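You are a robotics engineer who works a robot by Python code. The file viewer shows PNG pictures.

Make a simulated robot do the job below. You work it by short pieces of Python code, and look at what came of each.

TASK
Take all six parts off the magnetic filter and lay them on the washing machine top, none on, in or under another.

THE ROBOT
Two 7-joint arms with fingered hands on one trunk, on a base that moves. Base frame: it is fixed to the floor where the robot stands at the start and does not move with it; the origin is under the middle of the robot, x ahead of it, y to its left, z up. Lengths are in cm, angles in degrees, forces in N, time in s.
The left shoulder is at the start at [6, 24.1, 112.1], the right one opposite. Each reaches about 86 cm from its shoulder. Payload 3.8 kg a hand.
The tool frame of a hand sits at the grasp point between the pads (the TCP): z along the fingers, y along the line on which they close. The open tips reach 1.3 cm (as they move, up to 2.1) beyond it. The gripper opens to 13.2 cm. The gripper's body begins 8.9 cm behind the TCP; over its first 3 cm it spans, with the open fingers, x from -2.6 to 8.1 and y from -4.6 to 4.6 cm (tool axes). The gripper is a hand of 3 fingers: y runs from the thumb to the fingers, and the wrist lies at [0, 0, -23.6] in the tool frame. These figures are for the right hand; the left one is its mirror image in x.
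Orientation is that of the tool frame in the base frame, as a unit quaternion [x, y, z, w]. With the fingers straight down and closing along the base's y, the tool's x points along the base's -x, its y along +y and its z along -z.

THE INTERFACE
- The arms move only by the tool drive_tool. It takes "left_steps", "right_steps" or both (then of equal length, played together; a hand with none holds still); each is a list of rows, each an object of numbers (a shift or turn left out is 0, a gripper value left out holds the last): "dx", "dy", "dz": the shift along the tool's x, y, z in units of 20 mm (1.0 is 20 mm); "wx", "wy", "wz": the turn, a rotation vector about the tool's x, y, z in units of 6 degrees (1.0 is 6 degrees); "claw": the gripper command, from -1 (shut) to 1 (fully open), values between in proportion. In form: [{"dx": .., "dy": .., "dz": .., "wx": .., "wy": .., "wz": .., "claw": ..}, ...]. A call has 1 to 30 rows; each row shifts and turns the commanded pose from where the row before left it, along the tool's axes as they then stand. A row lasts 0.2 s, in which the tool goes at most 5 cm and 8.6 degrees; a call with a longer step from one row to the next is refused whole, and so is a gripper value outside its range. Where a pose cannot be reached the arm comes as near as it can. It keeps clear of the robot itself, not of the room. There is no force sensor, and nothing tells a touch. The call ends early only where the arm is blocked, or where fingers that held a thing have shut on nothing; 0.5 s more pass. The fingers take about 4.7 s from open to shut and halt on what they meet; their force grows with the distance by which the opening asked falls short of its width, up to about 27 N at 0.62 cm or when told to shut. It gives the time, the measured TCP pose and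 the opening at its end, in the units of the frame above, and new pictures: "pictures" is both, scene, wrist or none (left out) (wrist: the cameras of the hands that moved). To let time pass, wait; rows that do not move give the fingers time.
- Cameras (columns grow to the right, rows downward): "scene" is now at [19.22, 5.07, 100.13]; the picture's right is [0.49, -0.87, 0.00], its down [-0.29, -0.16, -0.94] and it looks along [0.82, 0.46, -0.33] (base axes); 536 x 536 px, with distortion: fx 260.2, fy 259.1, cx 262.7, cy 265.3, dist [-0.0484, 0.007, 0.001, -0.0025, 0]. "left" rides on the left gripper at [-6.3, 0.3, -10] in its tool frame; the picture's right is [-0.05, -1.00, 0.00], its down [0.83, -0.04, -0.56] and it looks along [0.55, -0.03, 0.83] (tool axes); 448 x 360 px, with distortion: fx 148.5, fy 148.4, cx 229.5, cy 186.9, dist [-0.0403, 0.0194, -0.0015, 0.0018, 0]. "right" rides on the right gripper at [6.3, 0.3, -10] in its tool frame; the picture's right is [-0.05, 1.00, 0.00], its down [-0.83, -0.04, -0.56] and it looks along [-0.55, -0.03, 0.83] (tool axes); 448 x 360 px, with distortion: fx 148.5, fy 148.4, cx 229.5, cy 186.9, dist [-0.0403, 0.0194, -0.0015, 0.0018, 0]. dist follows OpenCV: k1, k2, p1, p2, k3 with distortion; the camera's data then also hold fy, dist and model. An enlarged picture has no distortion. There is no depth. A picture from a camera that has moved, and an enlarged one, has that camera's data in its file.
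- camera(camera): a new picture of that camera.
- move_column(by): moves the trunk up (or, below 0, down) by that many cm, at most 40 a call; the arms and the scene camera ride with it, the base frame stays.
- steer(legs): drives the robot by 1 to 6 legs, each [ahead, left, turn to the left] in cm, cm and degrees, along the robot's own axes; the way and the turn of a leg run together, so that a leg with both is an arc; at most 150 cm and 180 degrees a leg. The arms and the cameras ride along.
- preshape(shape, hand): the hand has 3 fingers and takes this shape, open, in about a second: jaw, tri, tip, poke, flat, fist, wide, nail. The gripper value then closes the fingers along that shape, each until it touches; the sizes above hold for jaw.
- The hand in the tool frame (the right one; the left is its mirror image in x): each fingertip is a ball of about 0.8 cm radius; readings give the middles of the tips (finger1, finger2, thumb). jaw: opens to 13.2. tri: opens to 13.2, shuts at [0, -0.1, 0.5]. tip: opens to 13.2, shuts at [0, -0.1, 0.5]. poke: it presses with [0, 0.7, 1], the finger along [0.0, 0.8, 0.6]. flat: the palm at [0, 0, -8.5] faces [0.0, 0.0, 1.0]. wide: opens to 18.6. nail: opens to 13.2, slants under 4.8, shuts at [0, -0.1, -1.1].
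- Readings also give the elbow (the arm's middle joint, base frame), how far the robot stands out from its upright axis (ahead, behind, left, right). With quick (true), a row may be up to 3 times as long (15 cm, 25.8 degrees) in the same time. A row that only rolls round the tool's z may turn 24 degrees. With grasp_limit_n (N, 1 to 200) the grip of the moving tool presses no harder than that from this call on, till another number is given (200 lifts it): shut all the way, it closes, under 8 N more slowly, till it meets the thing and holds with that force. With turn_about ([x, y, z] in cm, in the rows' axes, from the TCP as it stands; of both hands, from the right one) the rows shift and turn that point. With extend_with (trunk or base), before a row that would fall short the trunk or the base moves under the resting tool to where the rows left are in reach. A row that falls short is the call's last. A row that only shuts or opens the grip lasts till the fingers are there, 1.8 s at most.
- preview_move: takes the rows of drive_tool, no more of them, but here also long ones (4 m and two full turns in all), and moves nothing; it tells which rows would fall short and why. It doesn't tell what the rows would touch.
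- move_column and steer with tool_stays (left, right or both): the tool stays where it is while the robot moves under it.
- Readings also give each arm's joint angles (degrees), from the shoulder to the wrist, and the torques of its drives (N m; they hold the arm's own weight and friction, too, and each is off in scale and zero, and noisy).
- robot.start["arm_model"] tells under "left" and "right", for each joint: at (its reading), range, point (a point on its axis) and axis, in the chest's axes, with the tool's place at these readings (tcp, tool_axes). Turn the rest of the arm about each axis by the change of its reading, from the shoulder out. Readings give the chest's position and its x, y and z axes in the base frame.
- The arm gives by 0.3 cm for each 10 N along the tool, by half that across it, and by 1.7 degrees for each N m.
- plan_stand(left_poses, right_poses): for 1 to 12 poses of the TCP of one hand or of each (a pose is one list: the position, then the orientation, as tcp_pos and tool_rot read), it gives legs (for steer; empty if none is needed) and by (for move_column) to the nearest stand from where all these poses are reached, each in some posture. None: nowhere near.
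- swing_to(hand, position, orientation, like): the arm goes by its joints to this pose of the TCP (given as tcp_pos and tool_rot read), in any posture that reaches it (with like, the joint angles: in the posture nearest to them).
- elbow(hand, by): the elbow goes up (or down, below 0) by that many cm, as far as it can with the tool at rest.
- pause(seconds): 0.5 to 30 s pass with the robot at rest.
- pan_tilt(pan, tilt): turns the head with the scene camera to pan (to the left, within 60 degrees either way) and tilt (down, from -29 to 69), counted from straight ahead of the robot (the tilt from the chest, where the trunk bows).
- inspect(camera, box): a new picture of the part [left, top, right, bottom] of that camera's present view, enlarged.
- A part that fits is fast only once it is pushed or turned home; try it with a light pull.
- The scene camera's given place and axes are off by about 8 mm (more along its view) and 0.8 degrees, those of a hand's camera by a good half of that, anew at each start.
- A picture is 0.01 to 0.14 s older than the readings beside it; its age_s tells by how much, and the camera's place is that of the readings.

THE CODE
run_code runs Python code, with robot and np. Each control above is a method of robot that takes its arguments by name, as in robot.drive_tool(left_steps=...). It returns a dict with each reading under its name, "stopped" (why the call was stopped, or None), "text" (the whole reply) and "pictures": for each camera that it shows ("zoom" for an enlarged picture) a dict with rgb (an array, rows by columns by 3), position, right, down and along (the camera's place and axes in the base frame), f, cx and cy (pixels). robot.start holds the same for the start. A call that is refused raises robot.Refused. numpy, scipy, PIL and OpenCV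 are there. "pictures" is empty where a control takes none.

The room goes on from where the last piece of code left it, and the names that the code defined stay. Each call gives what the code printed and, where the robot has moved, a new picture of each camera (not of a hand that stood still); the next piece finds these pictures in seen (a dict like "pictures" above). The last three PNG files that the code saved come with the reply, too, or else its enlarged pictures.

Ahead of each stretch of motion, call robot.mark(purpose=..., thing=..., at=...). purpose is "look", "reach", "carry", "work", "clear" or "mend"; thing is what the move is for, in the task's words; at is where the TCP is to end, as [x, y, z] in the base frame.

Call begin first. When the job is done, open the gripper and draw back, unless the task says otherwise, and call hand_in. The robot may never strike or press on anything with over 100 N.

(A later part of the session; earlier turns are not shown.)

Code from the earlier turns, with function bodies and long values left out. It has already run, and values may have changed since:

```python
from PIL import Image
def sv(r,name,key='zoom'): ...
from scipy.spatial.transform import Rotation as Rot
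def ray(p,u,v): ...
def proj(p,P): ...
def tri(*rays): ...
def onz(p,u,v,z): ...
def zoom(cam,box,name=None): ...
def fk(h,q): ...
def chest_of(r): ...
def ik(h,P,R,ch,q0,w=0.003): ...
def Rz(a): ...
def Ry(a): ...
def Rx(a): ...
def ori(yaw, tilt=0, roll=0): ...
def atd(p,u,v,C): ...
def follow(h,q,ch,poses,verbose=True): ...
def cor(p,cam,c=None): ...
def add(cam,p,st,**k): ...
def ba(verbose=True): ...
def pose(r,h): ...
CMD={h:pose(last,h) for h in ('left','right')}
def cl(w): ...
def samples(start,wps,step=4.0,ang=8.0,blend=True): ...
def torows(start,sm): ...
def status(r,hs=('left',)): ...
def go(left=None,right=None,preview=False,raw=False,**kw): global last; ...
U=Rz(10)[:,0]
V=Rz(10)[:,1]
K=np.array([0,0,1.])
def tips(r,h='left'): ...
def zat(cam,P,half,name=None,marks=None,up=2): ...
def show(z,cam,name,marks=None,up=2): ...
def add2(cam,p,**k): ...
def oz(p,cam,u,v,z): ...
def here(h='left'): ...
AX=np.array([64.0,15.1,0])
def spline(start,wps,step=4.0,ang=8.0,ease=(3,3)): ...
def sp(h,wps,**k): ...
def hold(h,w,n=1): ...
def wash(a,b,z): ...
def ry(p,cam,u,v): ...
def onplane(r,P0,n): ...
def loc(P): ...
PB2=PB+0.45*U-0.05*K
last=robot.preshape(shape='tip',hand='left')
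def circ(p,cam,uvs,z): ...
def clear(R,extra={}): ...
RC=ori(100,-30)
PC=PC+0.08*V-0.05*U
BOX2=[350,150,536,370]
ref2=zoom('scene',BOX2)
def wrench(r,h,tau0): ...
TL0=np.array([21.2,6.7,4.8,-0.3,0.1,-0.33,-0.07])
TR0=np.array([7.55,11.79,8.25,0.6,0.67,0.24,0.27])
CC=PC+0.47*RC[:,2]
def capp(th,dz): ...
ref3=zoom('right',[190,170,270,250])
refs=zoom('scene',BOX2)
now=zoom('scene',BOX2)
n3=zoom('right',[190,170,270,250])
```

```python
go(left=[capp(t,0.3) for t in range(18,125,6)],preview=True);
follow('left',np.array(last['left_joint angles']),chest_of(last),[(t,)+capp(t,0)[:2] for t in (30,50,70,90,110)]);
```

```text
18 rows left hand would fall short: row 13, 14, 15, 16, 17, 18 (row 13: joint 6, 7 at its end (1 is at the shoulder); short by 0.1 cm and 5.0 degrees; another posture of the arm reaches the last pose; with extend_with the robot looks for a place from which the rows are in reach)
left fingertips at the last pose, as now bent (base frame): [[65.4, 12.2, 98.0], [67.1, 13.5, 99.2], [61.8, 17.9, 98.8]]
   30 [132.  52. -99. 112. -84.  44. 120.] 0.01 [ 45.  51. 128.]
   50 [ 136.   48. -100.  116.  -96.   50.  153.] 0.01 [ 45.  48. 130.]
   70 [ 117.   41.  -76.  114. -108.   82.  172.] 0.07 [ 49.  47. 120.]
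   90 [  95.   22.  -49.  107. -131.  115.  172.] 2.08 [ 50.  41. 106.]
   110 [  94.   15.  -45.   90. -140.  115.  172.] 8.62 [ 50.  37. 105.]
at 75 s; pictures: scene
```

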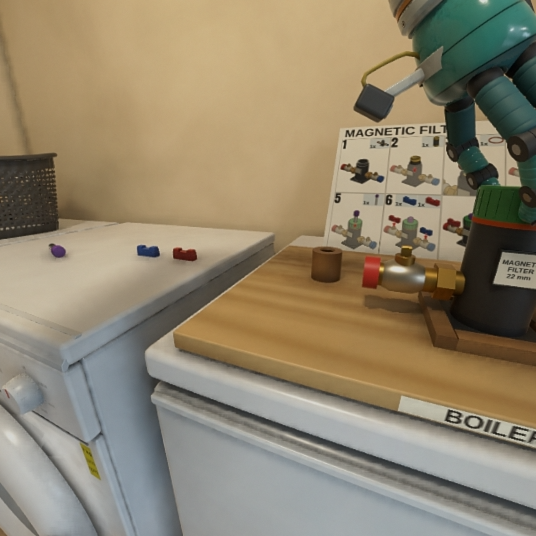

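```python
go(left=[capp(t,0.25+0.2*(t-12)/30) for t in range(17,43,5)])
print(wrench(last,'right',TR0))
now=zoom('scene',BOX2);Image.fromarray(np.hstack([refs['rgb'],now['rgb']])).save('a.png')
w2=zat('left',AX+98*K,6,'b.png');n3=zoom('right',[190,170,270,250]);Image.fromarray(np.hstack([ref3['rgb'],n3['rgb']])).save('c.png')
```

```text
t 76.5 stopped None
left [63.9  15.27 98.9 ] err [-0.06 -0.13 -0.41] [-0.14  0.12 -0.12] open 4.94 tip 
  tips [[-1.24, 3.2, 0.59], [1.17, 3.35, 0.58], [-0.02, -3.51, 0.37]] 
  q [137.9, 49.1, -104.5, 114.6, -90.2, 42.8, 140.0] tau [24.84, 9.62, 5.82, -3.29, -0.83, -0.38, 0.02]
[ 1.69  2.72 -5.14 -0.78  0.14  0.41]
at 76 s; pictures: scene, left, a.png, b.png, c.png
```

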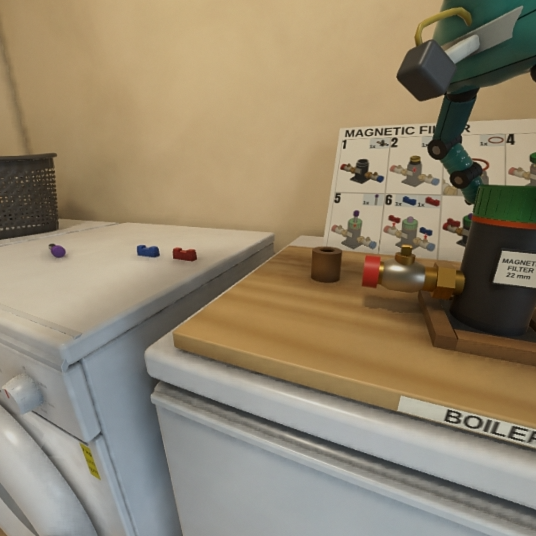

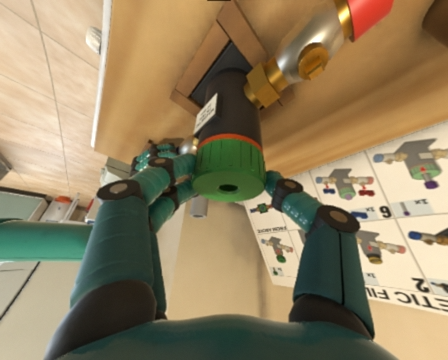

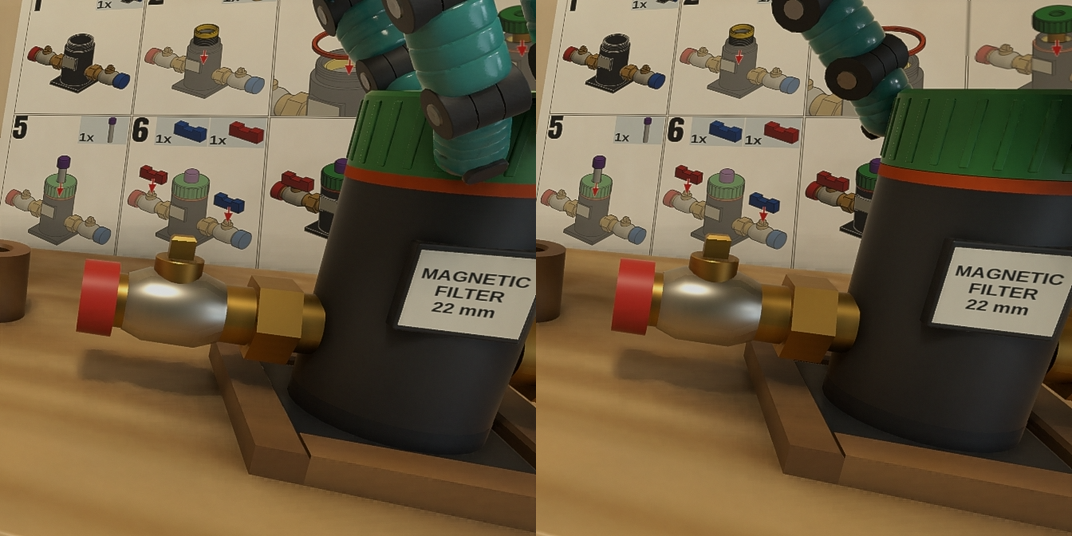

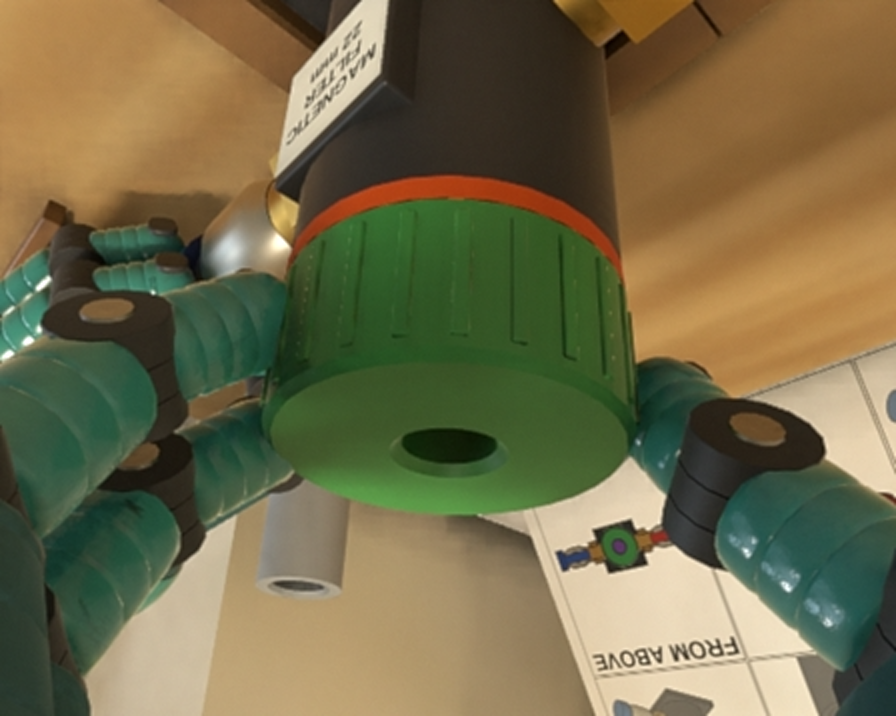

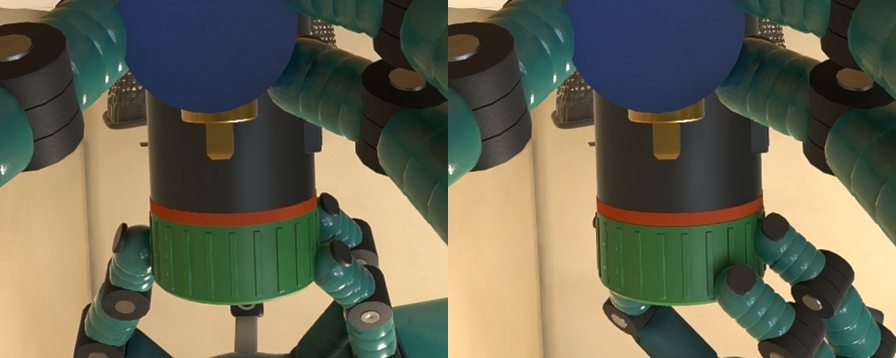

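```python
BOX3=[465,180,515,230];g1=zoom('scene',BOX3)
go(left=[capp(t,0.45) for t in range(48,73,6)])
print(wrench(last,'right',TR0))
g2=zoom('scene',BOX3);Image.fromarray(np.hstack([g1['rgb'],g2['rgb']])).save('b.png')
now=zoom('scene',BOX2);Image.fromarray(np.hstack([refs['rgb'],now['rgb']])).save('a.png')
n3=zoom('right',[190,170,270,250]);Image.fromarray(np.hstack([ref3['rgb'],n3['rgb']])).save('c.png')
```

```text
t 78.0 stopped None
left [63.93 15.15 99.01] err [ 0.02 -0.14 -0.3 ] [0.   0.14 0.04] open 4.94 tip 
  tips [[-1.21, 3.23, 0.6], [1.17, 3.35, 0.58], [-0.02, -3.51, 0.37]] 
  q [112.2, 38.4, -70.0, 113.8, -111.2, 87.9, 172.2] tau [24.93, 10.11, 6.57, -1.09, -1.78, 0.37, 0.02]
[ 3.08  1.27 -6.8  -0.11  0.4   0.92]
at 78 s; pictures: scene, left, b.png, a.png, c.png
```

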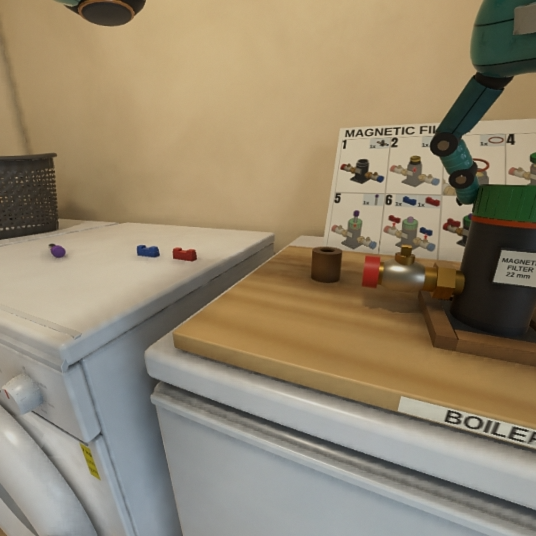

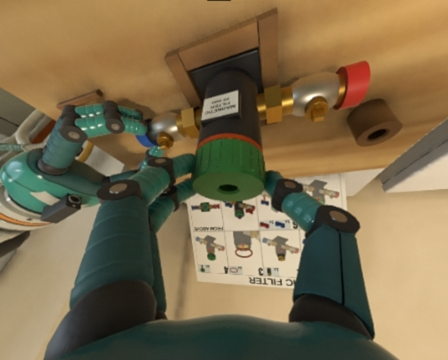

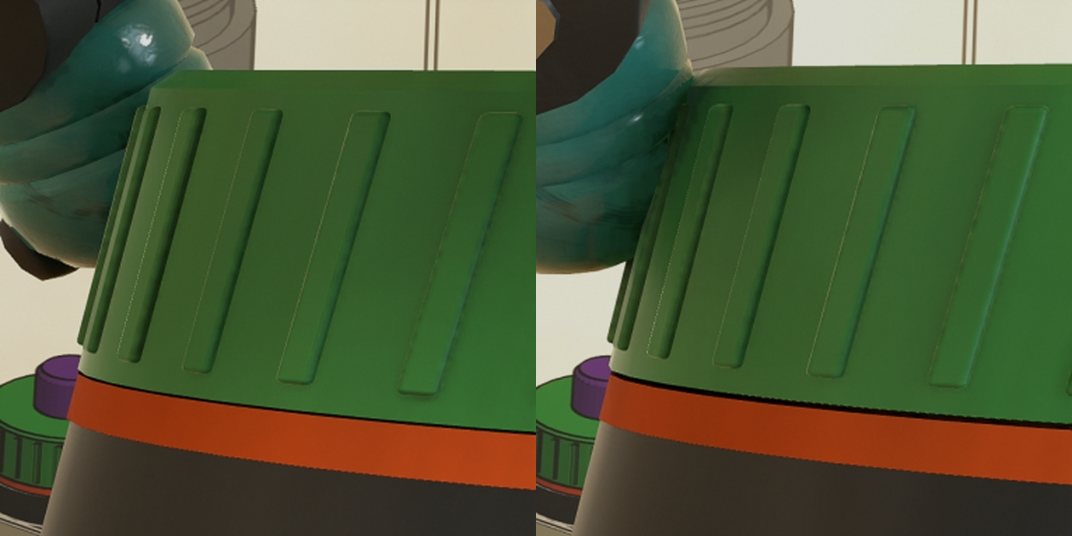

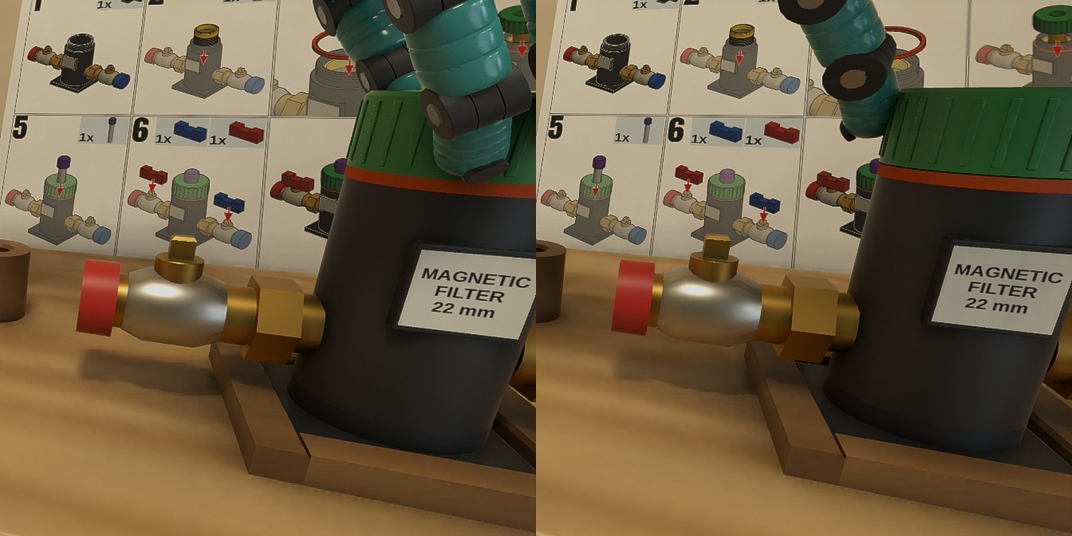

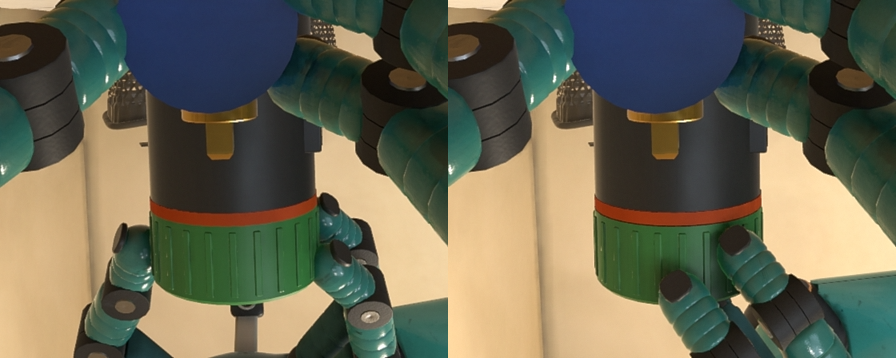

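```python
CC2=CC-0.06*V+0.05*K
PV=CC2+0.47*K
def rollrows(P,y0,y1,step):
    N=int(np.ceil(abs(y1-y0)/step))+1;v=np.ones(N);v[0]=v[-1]=.5
    return [[P,ori(y0+(y1-y0)*s),None] for s in np.cumsum(v)/v.sum()]
robot.mark(purpose='reach',thing='green cap',at=list(PV))
P,R,_=capp(72,0.1)
go(left=[(P,R,None),(P,R,8.0)])
L=samples(CMD['left'],[(PV,ori(150),None)])+rollrows(PV,150,-135,22)
go(left=L,raw=True,preview=True)
go(left=L,raw=True)
w2=zat('left',AX+99*K,6,'b.png',np.vstack([tips(last),CC2+1.25*K]));w3=zat('right',AX+97*K,8,'c.png')
```

```text
t 79.5 stopped None
left [63.82 15.34 98.85] err [-0.09  0.05 -0.11] [-0.08  0.04 -0.09] open 8.06 tip 
  tips [[-1.25, 4.84, 0.43], [1.17, 4.82, 0.47], [0.03, -4.94, 0.35]] 
  q [112.2, 38.5, -70.3, 114.1, -111.4, 87.7, 172.5] tau [20.18, 5.56, 4.73, 0.17, -0.32, -0.03, -0.08]
19 rows every row is in reach
left fingertips at the last pose, as now bent (base frame): [[66.7, 10.9, 98.4], [68.4, 12.6, 98.4], [60.6, 18.6, 98.5]]
t 83.7 stopped None
left [64.13 15.32 98.96] err [-0.03  0.12 -0.01] [-0.15  0.06  0.03] open 8.08 tip 
  tips [[-1.25, 4.84, 0.43], [1.17, 4.82, 0.47], [0.03, -4.94, 0.35]] 
  q [112.9, 28.6, -64.9, 82.5, -86.3, 100.3, -156.2] tau [22.5, 6.36, 4.68, 0.4, 0.06, 0.06, -0.02]
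at 84 s; pictures: scene, left, b.png, c.png
```

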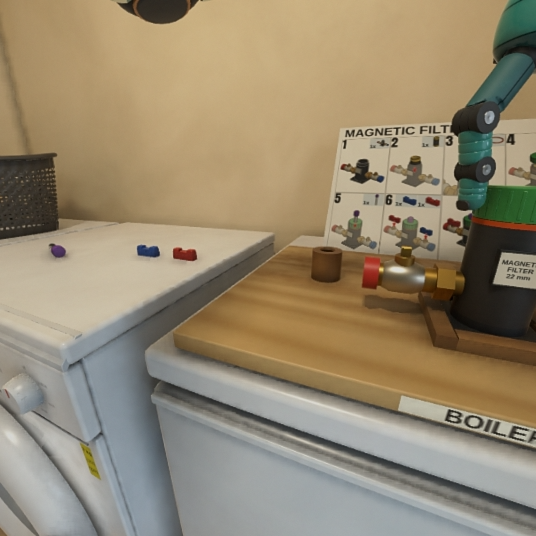

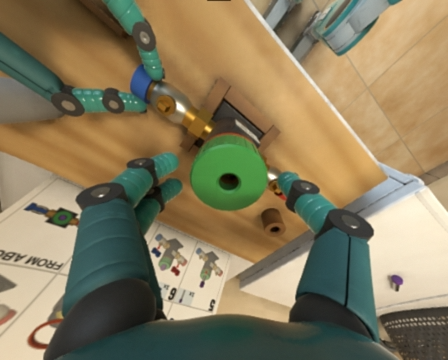

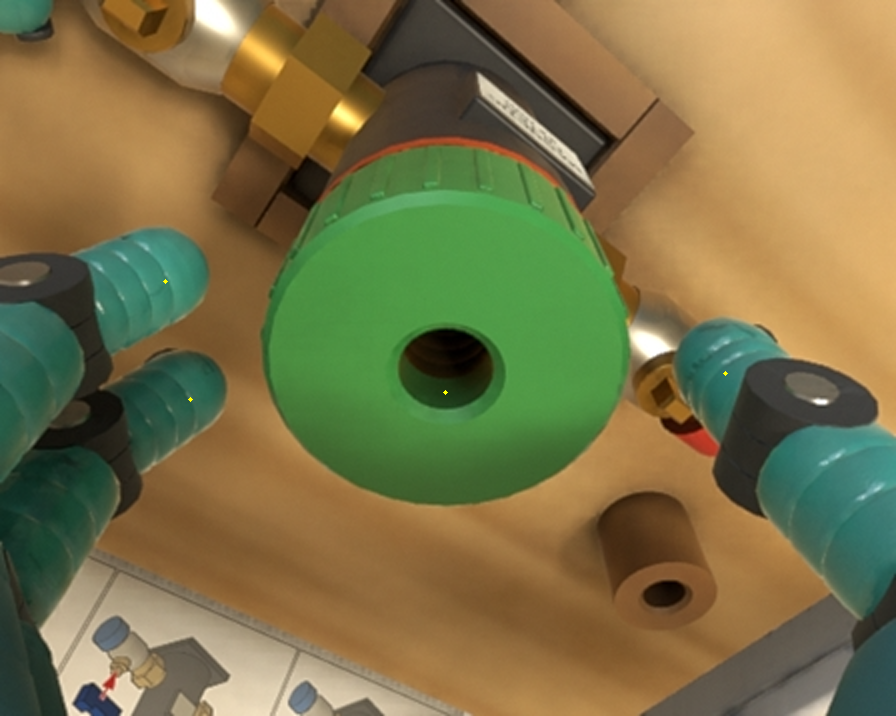

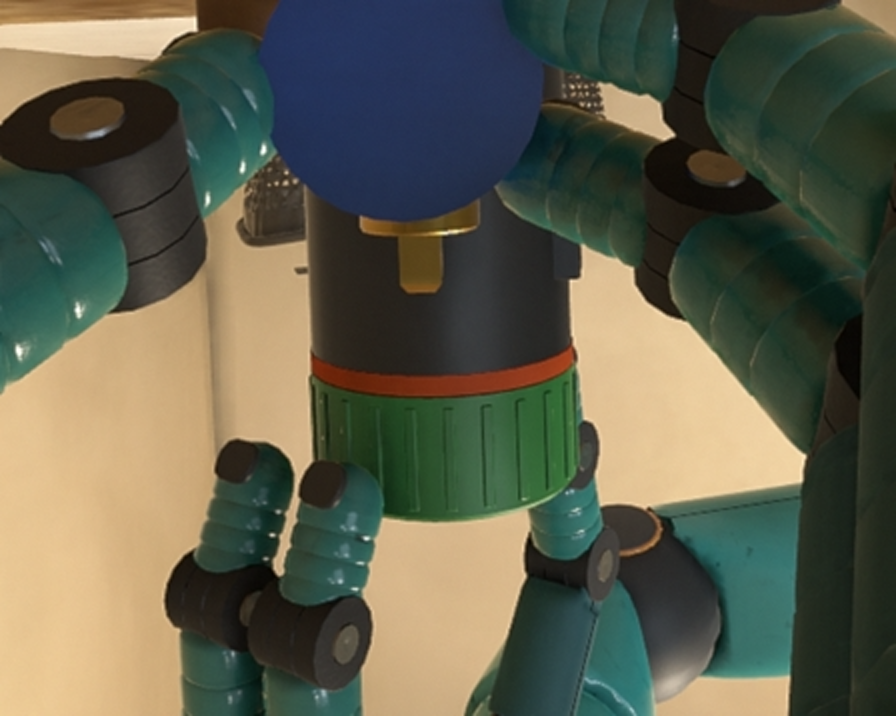

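```python
robot.mark(purpose='work',thing='green cap',at=list(PV+0.4*K))
go(left=[(PV,None,0)])
L=samples(CMD['left'],[(PV+0.45*K,ori(-131),None)])+rollrows(PV+0.45*K,-131,100,16)
go(left=L,raw=True)
g3=zoom('scene',BOX3);Image.fromarray(np.hstack([g2['rgb'],g3['rgb']])).save('b.png')
now=zoom('scene',BOX2);Image.fromarray(np.hstack([refs['rgb'],now['rgb']])).save('a.png')
w3=zat('right',AX+97*K,6,'c.png')
```

```text
t 85.7 stopped None
left [64.12 15.24 98.97] err [-0.04  0.04  0.  ] [0.   0.   0.28] open 5.08 tip 
  tips [[-1.25, 3.32, 0.52], [1.23, 3.23, 0.55], [0.04, -3.41, 0.36]] 
  q [112.9, 28.6, -64.9, 82.6, -86.4, 100.2, -156.0] tau [22.89, 7.82, 4.98, 0.75, 0.07, 0.02, -0.04]
t 89.5 stopped None
left [64.14 15.05 99.2 ] err [-0.02 -0.15 -0.22] [-0.1   0.24  0.23] open 5.01 tip 
  tips [[-1.25, 3.32, 0.52], [1.23, 3.23, 0.55], [0.04, -3.41, 0.36]] 
  q [118.7, 30.6, -72.9, 82.3, -79.6, 94.2, 78.3] tau [26.67, 11.93, 5.16, -0.8, -0.12, 1.15, 0.01]
at 89 s; pictures: scene, left, b.png, a.png, c.png
```

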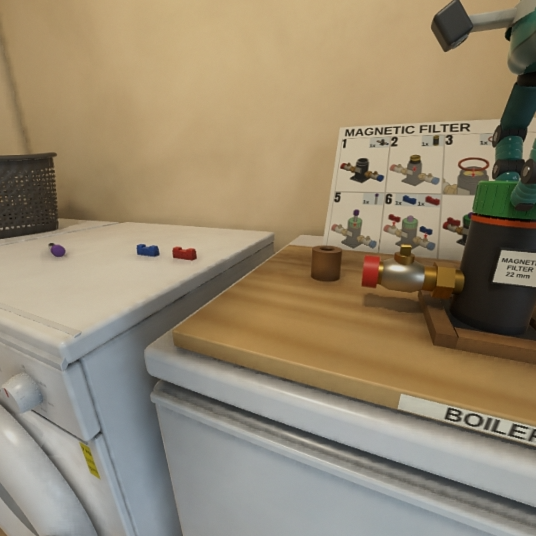

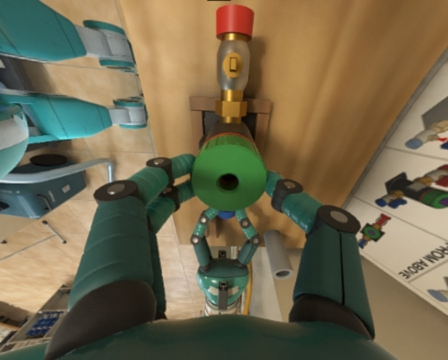

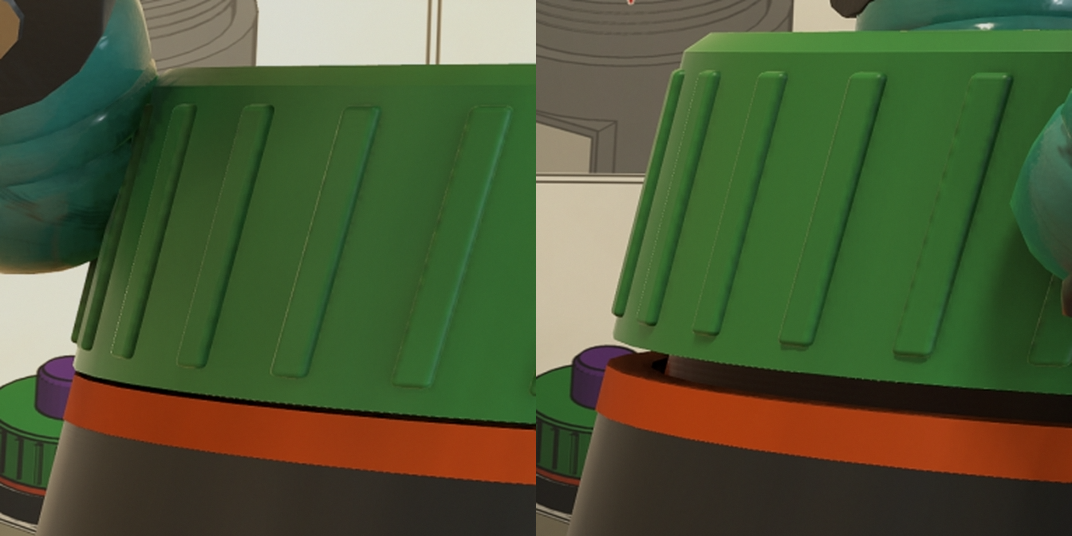

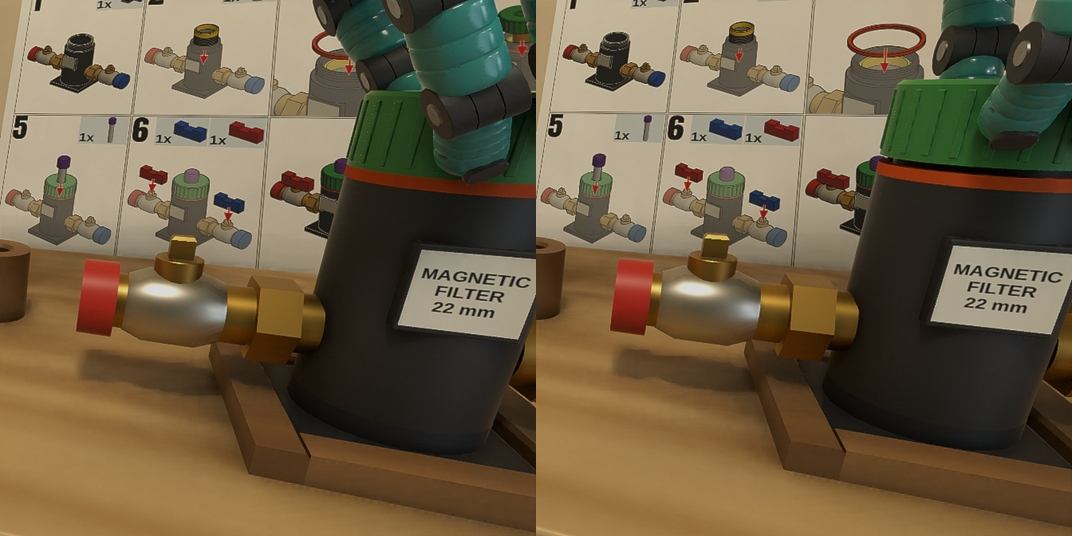

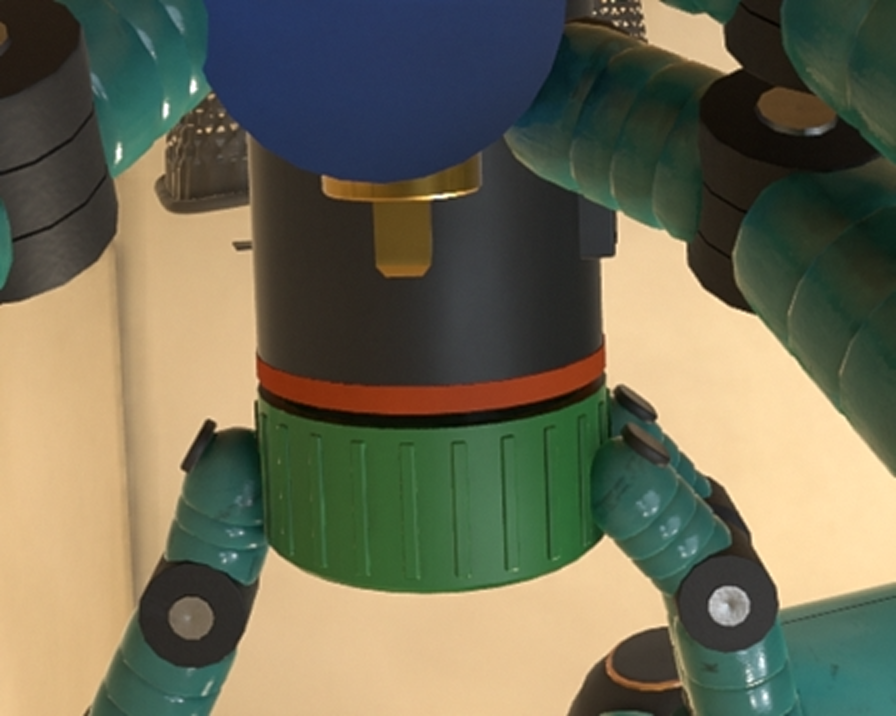

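```python
PV=PV-0.08*V
L=samples(CMD['left'],[(PV+0.55*K,ori(104),None)])+rollrows(PV+0.55*K,104,188,16)
go(left=L,raw=True)
g4=zoom('scene',BOX3);Image.fromarray(np.hstack([g3['rgb'],g4['rgb']])).save('b.png')
```

```text
t 91.4 stopped None
left [64.21 15.11 99.17] err [ 0.04 -0.01 -0.35] [ 0.12 -0.11  0.26] open 5.01 tip 
  tips [[-1.25, 3.32, 0.52], [1.23, 3.23, 0.55], [0.04, -3.41, 0.36]] 
  q [122.2, 31.5, -78.1, 82.5, -75.8, 90.5, 165.7] tau [26.44, 8.18, 5.66, -0.49, 0.26, 0.04, -0.03]
at 91 s; pictures: scene, left, b.png
```

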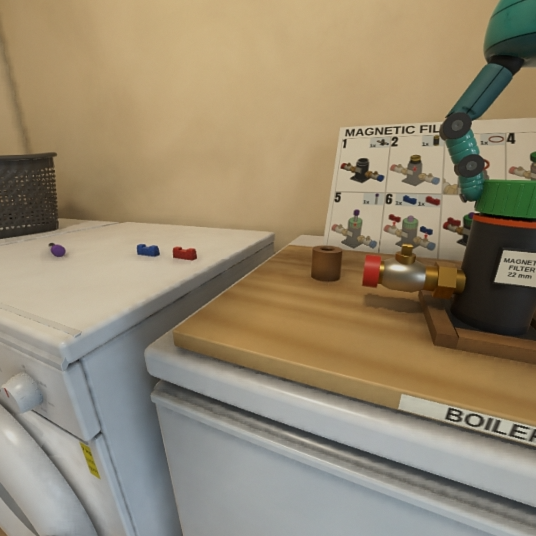

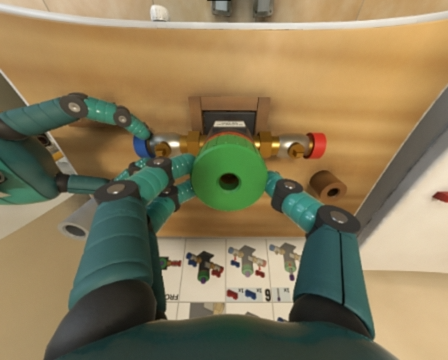

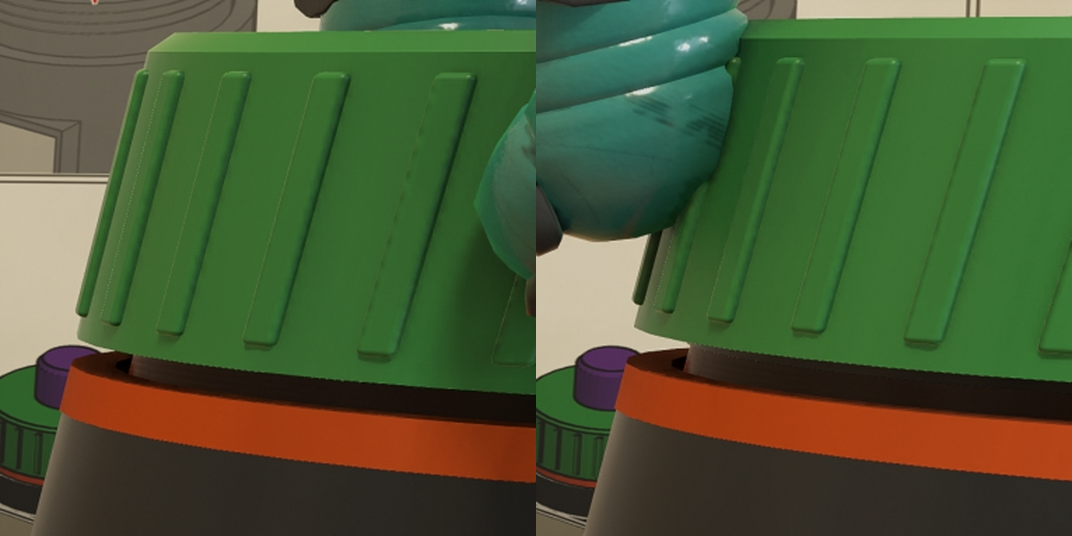

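```python
def regrip(dz,y0=188):
    P=PV+dz*K
    go(left=[(P,None,None),(P,None,7.6)])
    go(left=rollrows(P,y0,-145,23),raw=True)
    go(left=[(P,None,0)])
    return P
P=regrip(0.25)
L=samples(CMD['left'],[(P+0.45*K,ori(-141),None)])+rollrows(P+0.45*K,-141,100,17)
go(left=L,raw=True)
g5=zoom('scene',BOX3);Image.fromarray(np.hstack([g4['rgb'],g5['rgb']])).save('b.png')
```

```text
t 92.7 stopped None
left [64.18 15.03 99.13] err [ 0.01 -0.09 -0.09] [0.   0.   0.02] open 7.55 tip 
  tips [[-1.23, 4.6, 0.5], [1.24, 4.53, 0.45], [0.0, -4.69, 0.43]] 
  q [122.1, 31.5, -78.2, 82.5, -75.9, 90.4, 165.5] tau [22.43, 8.0, 4.68, -0.43, 0.05, 0.06, -0.08]
t 96.5 stopped None
left [64.05 15.15 99.19] err [-0.12  0.03 -0.03] [-0.14  0.07 -0.09] open 7.56 tip 
  tips [[-1.23, 4.6, 0.5], [1.19, 4.56, 0.47], [0.0, -4.69, 0.43]] 
  q [113.1, 28.4, -64.2, 82.3, -86.4, 100.8, -166.2] tau [23.54, 6.41, 4.58, 0.36, 0.02, 0.08, -0.11]
t 98.3 stopped None
left [64.06 15.17 99.17] err [-0.11  0.05 -0.05] [0.   0.   0.02] open 5.02 tip 
  tips [[-1.19, 3.3, 0.54], [1.23, 3.12, 0.55], [0.08, -3.51, 0.44]] 
  q [113.1, 28.5, -64.2, 82.4, -86.5, 100.7, -166.0] tau [22.63, 7.57, 4.92, 0.78, 0.07, -0.06, -0.04]
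t 102.1 stopped None
left [64.03 15.03 99.42] err [-0.14 -0.09 -0.25] [-0.12  0.4   0.3 ] open 5.0 tip 
  tips [[-1.19, 3.3, 0.54], [1.23, 3.12, 0.55], [0.08, -3.51, 0.44]] 
  q [118.8, 30.5, -72.8, 82.0, -79.2, 94.5, 78.4] tau [25.82, 12.01, 5.6, -0.6, -0.42, 0.58, 0.01]
at 102 s; pictures: scene, left, b.png
```

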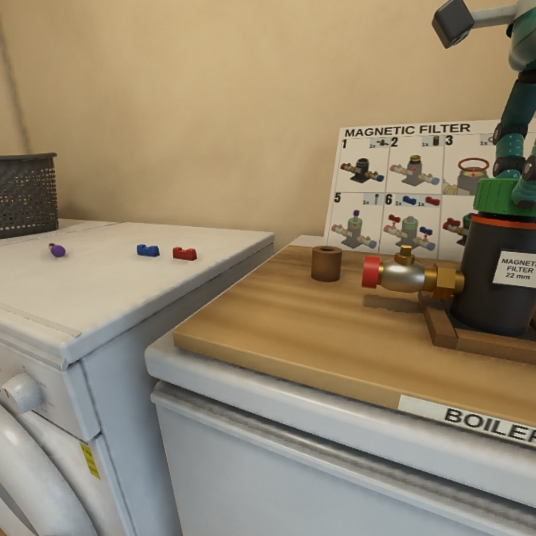

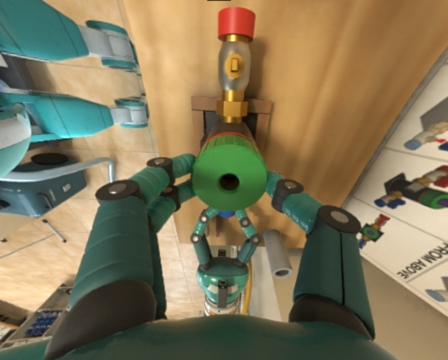

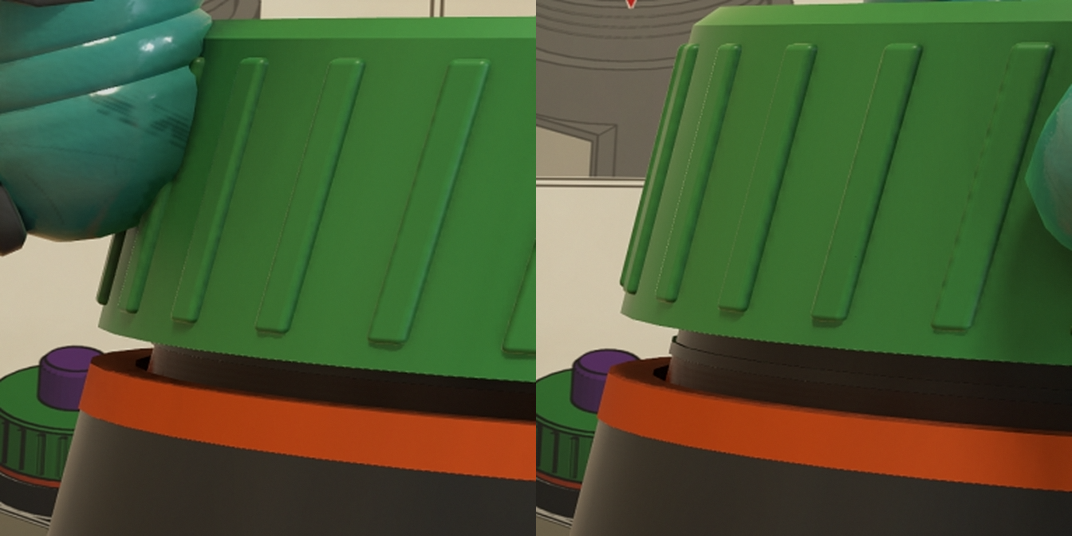

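```python
L=samples(CMD['left'],[(P+0.65*K,ori(104),None)])+rollrows(P+0.65*K,104,191,17)
go(left=L,raw=True)
g6=zoom('scene',BOX3);Image.fromarray(np.hstack([g5['rgb'],g6['rgb']])).save('b.png')
```

```text
t 104.0 stopped None
left [64.1  15.03 99.46] err [-0.07 -0.09 -0.41] [-0.35  0.08  0.48] open 5.0 tip 
  tips [[-1.19, 3.3, 0.54], [1.23, 3.12, 0.55], [0.08, -3.51, 0.44]] 
  q [123.5, 32.0, -79.7, 82.4, -74.1, 89.3, 168.3] tau [26.49, 10.77, 6.0, -0.43, 0.29, 0.56, -0.03]
at 104 s; pictures: scene, left, b.png
```

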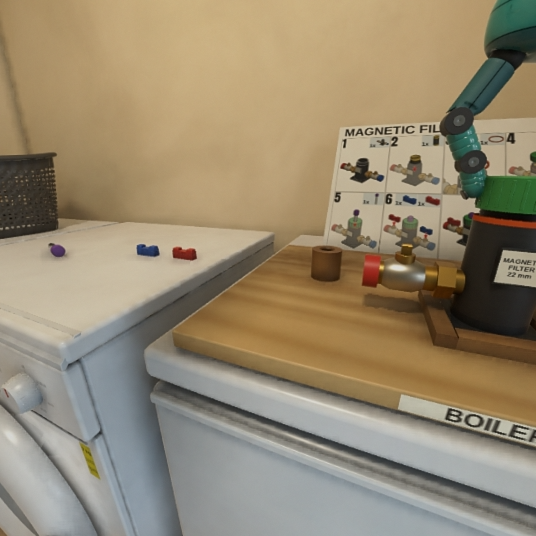

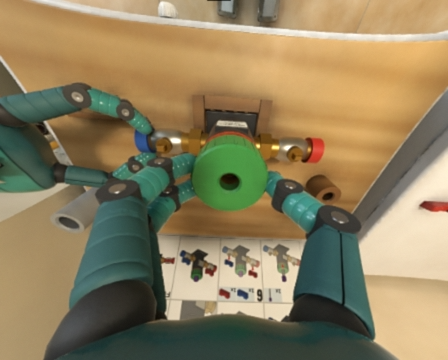

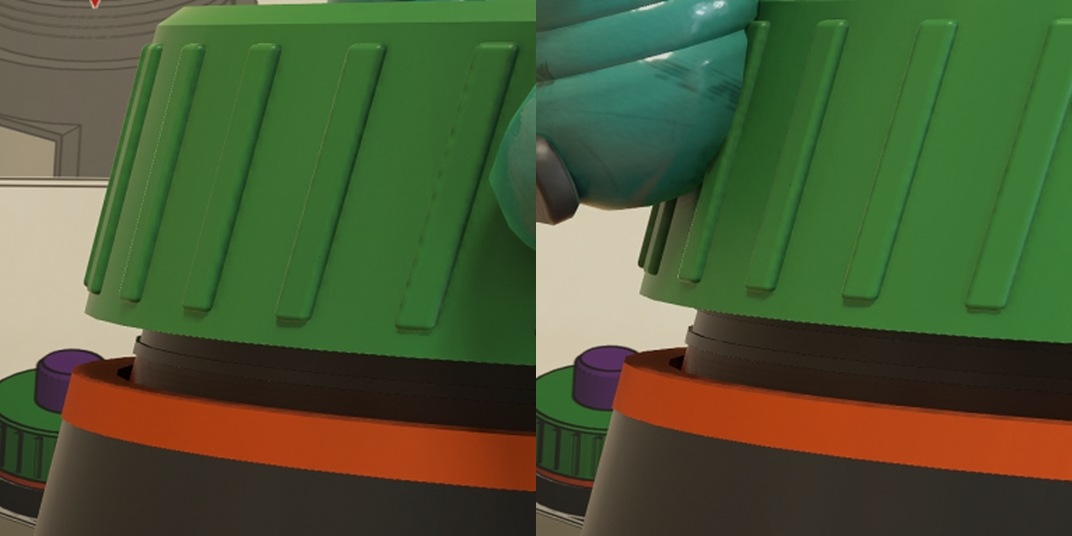

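```python
PV=PV-0.06*V-0.08*U
P=regrip(0.52,191)
L=samples(CMD['left'],[(P+0.5*K,ori(-141),None)])+rollrows(P+0.5*K,-141,100,17)
go(left=L,raw=True)
g7=zoom('scene',BOX3);Image.fromarray(np.hstack([g6['rgb'],g7['rgb']])).save('b.png')
```

```text
t 105.3 stopped None
left [64.08 15.05 99.53] err [-0.02  0.    0.04] [-0.35  0.08  0.25] open 7.57 tip 
  tips [[-1.18, 4.64, 0.47], [1.16, 4.56, 0.48], [0.04, -4.64, 0.35]] 
  q [123.4, 31.8, -79.7, 82.5, -74.2, 89.2, 168.3] tau [22.59, 8.52, 4.43, -0.44, 0.02, 0.01, -0.03]
t 109.0 stopped None
left [64.19 14.94 99.41] err [ 0.09 -0.11 -0.08] [-0.15 -0.29  0.02] open 7.62 tip 
  tips [[-1.18, 4.64, 0.47], [1.16, 4.56, 0.48], [0.04, -4.64, 0.35]] 
  q [113.5, 28.5, -64.3, 82.4, -86.3, 100.7, -165.9] tau [23.15, 7.7, 4.6, 0.37, -0.03, 0.05, -0.09]
t 110.8 stopped None
left [64.15 14.97 99.39] err [ 0.05 -0.08 -0.1 ] [-0.04 -0.25  0.28] open 5.03 tip 
  tips [[-1.22, 3.2, 0.46], [1.25, 3.35, 0.56], [-0.01, -3.56, 0.36]] 
  q [113.5, 28.5, -64.3, 82.6, -86.3, 100.7, -165.6] tau [23.07, 7.55, 4.94, 0.36, -0.11, -0.18, -0.07]
t 114.6 stopped None
left [64.04 15.02 99.71] err [-0.06 -0.03 -0.28] [0.16 0.01 0.23] open 4.99 tip 
  tips [[-1.22, 3.2, 0.46], [1.25, 3.35, 0.56], [-0.01, -3.36, 0.41]] 
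  q [119.6, 30.7, -73.6, 82.2, -78.7, 94.0, 78.4] tau [27.12, 9.15, 5.89, -0.96, -0.19, 0.01, -0.02]
at 115 s; pictures: scene, left, b.png
```

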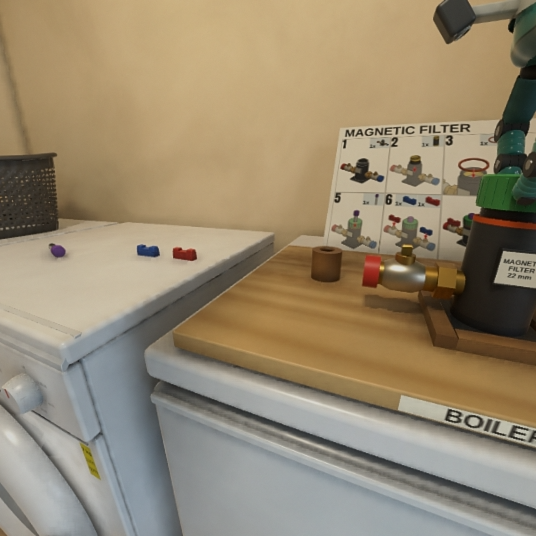

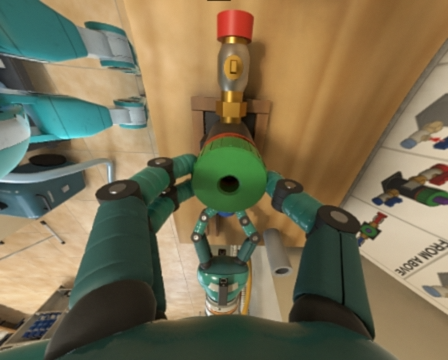

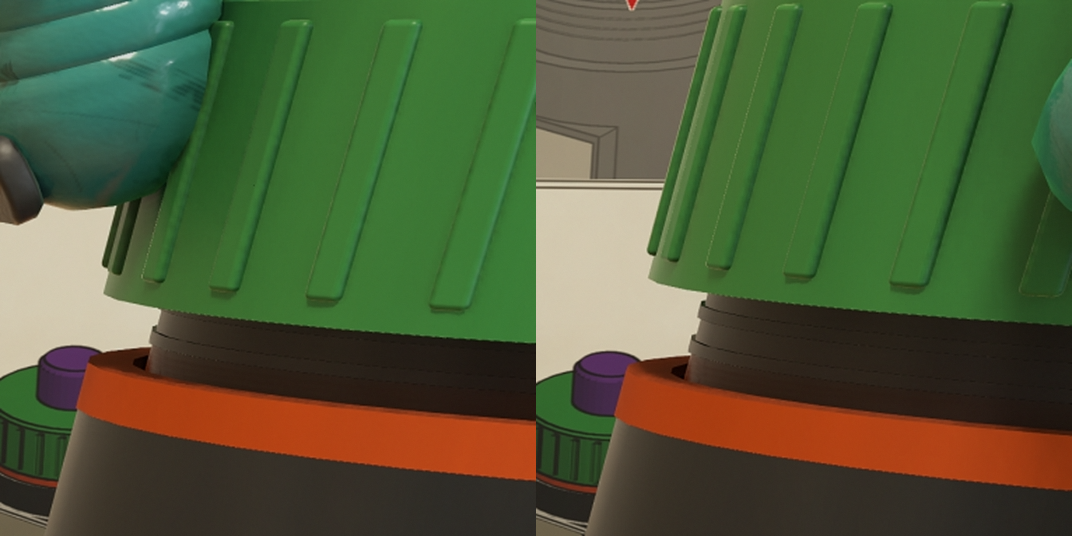

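```python
L=samples(CMD['left'],[(P+0.65*K,ori(104),None)])+rollrows(P+0.65*K,104,191,17)
go(left=L,raw=True)
g8=zoom('scene',BOX3);Image.fromarray(np.hstack([g7['rgb'],g8['rgb']])).save('b.png')
```

```text
t 116.5 stopped None
left [64.2  15.04 99.88] err [ 0.1  -0.01 -0.26] [ 0.35 -0.08  0.36] open 4.99 tip 
  tips [[-1.22, 3.2, 0.46], [1.25, 3.35, 0.56], [-0.01, -3.36, 0.41]] 
  q [124.4, 31.7, -80.8, 82.2, -73.3, 89.0, 168.2] tau [28.01, 11.79, 5.88, -1.29, -0.2, 0.2, 0.0]
at 116 s; pictures: scene, left, b.png
```

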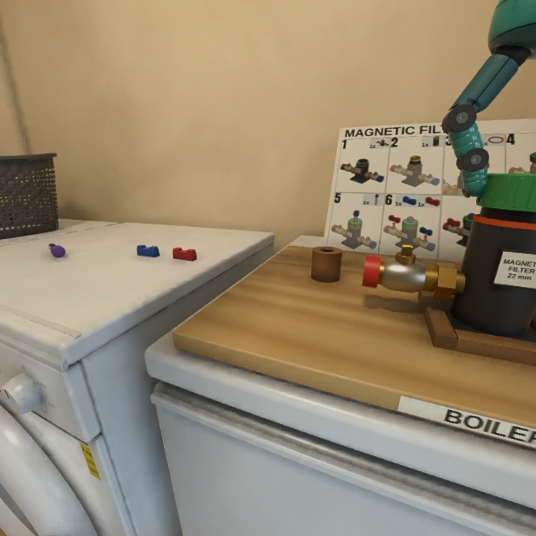

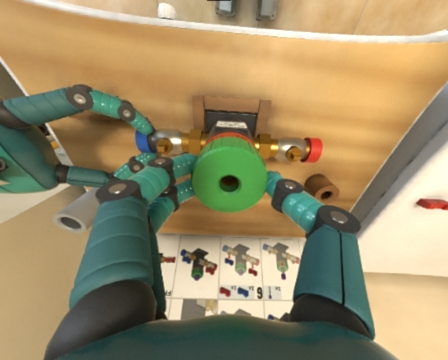

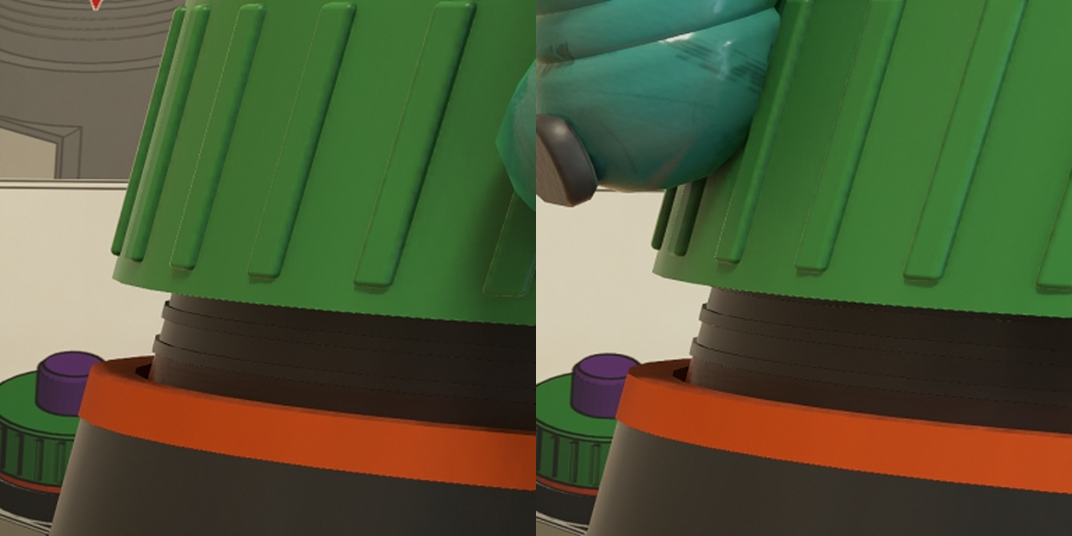

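```python
P=regrip(0.82,191)
L=samples(CMD['left'],[(P+0.55*K,ori(-141),None)])+rollrows(P+0.55*K,-141,100,17)
go(left=L,raw=True)
g9=zoom('scene',BOX3);Image.fromarray(np.hstack([g8['rgb'],g9['rgb']])).save('b.png')
```

```text
t 117.8 stopped None
left [64.18 15.06 99.83] err [0.08 0.01 0.04] [0.23 0.02 0.25] open 7.64 tip 
  tips [[-1.26, 4.59, 0.61], [1.2, 4.59, 0.59], [-0.01, -4.7, 0.5]] 
  q [124.3, 31.6, -80.8, 82.1, -73.4, 88.9, 168.0] tau [22.56, 7.46, 4.31, -0.6, 0.01, 0.05, -0.07]
t 121.6 stopped None
left [64.11 14.97 99.82] err [ 0.01 -0.08  0.03] [ 0.   0.  -0.2] open 7.65 tip 
  tips [[-1.26, 4.59, 0.61], [1.2, 4.59, 0.59], [-0.01, -4.7, 0.5]] 
  q [113.6, 28.4, -64.3, 82.1, -86.0, 101.0, -166.1] tau [22.66, 7.69, 4.6, 0.22, 0.01, 0.05, -0.1]
t 123.4 stopped None
left [64.08 14.97 99.78] err [-0.02 -0.08 -0.01] [-0.07 -0.14  0.17] open 5.04 tip 
  tips [[-1.2, 3.19, 0.48], [1.17, 3.3, 0.39], [0.02, -3.48, 0.42]] 
  q [113.6, 28.4, -64.3, 82.2, -86.0, 100.9, -165.8] tau [23.15, 6.26, 4.84, 0.21, -0.22, -0.24, -0.02]
t 127.2 stopped None
left [ 64.09  15.02 100.26] err [-0.01 -0.03 -0.08] [-0.06 -0.25  0.14] open 5.01 tip 
  tips [[-1.2, 3.19, 0.48], [1.17, 3.3, 0.39], [0.01, -3.42, 0.37]] 
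  q [120.8, 31.2, -74.0, 82.3, -77.8, 93.8, 78.3] tau [23.49, 8.52, 4.87, -0.2, 0.04, 0.06, -0.11]
at 127 s; pictures: scene, left, b.png
```

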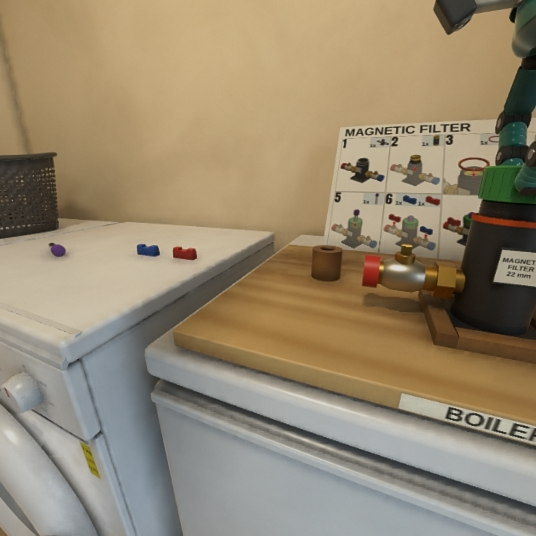

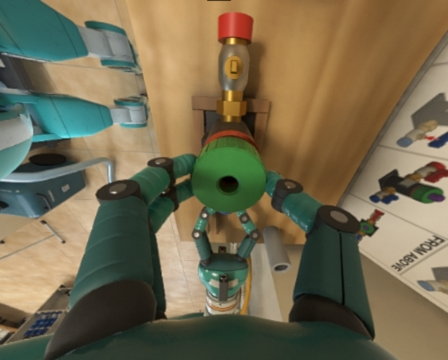

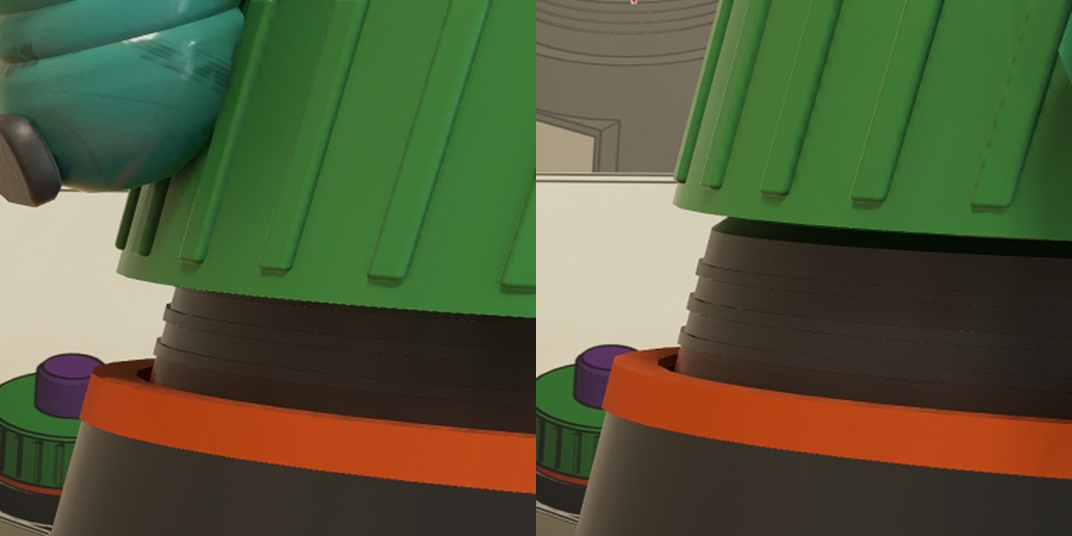

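```python
robot.mark(purpose='carry',thing='green cap',at=list(wash(11,19,88.5)))
go(left=sp('left',[(here()+7.8*K,None,None)],step=1.4,ease=(3,2)),raw=True)
w1=zat('scene',AX+103*K+1*V,7,'a.png',tips(last));w2=zat('left',AX+99*K,6,'b.png');w3=zat('right',AX+103*K,9,'c.png',tips(last))
```

```text
t 129.2 stopped None
left [ 64.12  14.97 108.09] err [ 0.02 -0.08 -0.05] [-0.15 -0.18 -0.18] open 5.01 tip 
  tips [[-1.2, 3.19, 0.48], [1.17, 3.3, 0.39], [0.01, -3.42, 0.37]] 
  q [127.5, 31.0, -70.5, 75.5, -73.0, 101.0, 75.1] tau [23.05, 9.3, 4.5, -0.35, 0.04, 0.11, -0.03]
at 129 s; pictures: scene, left, a.png, b.png, c.png
```

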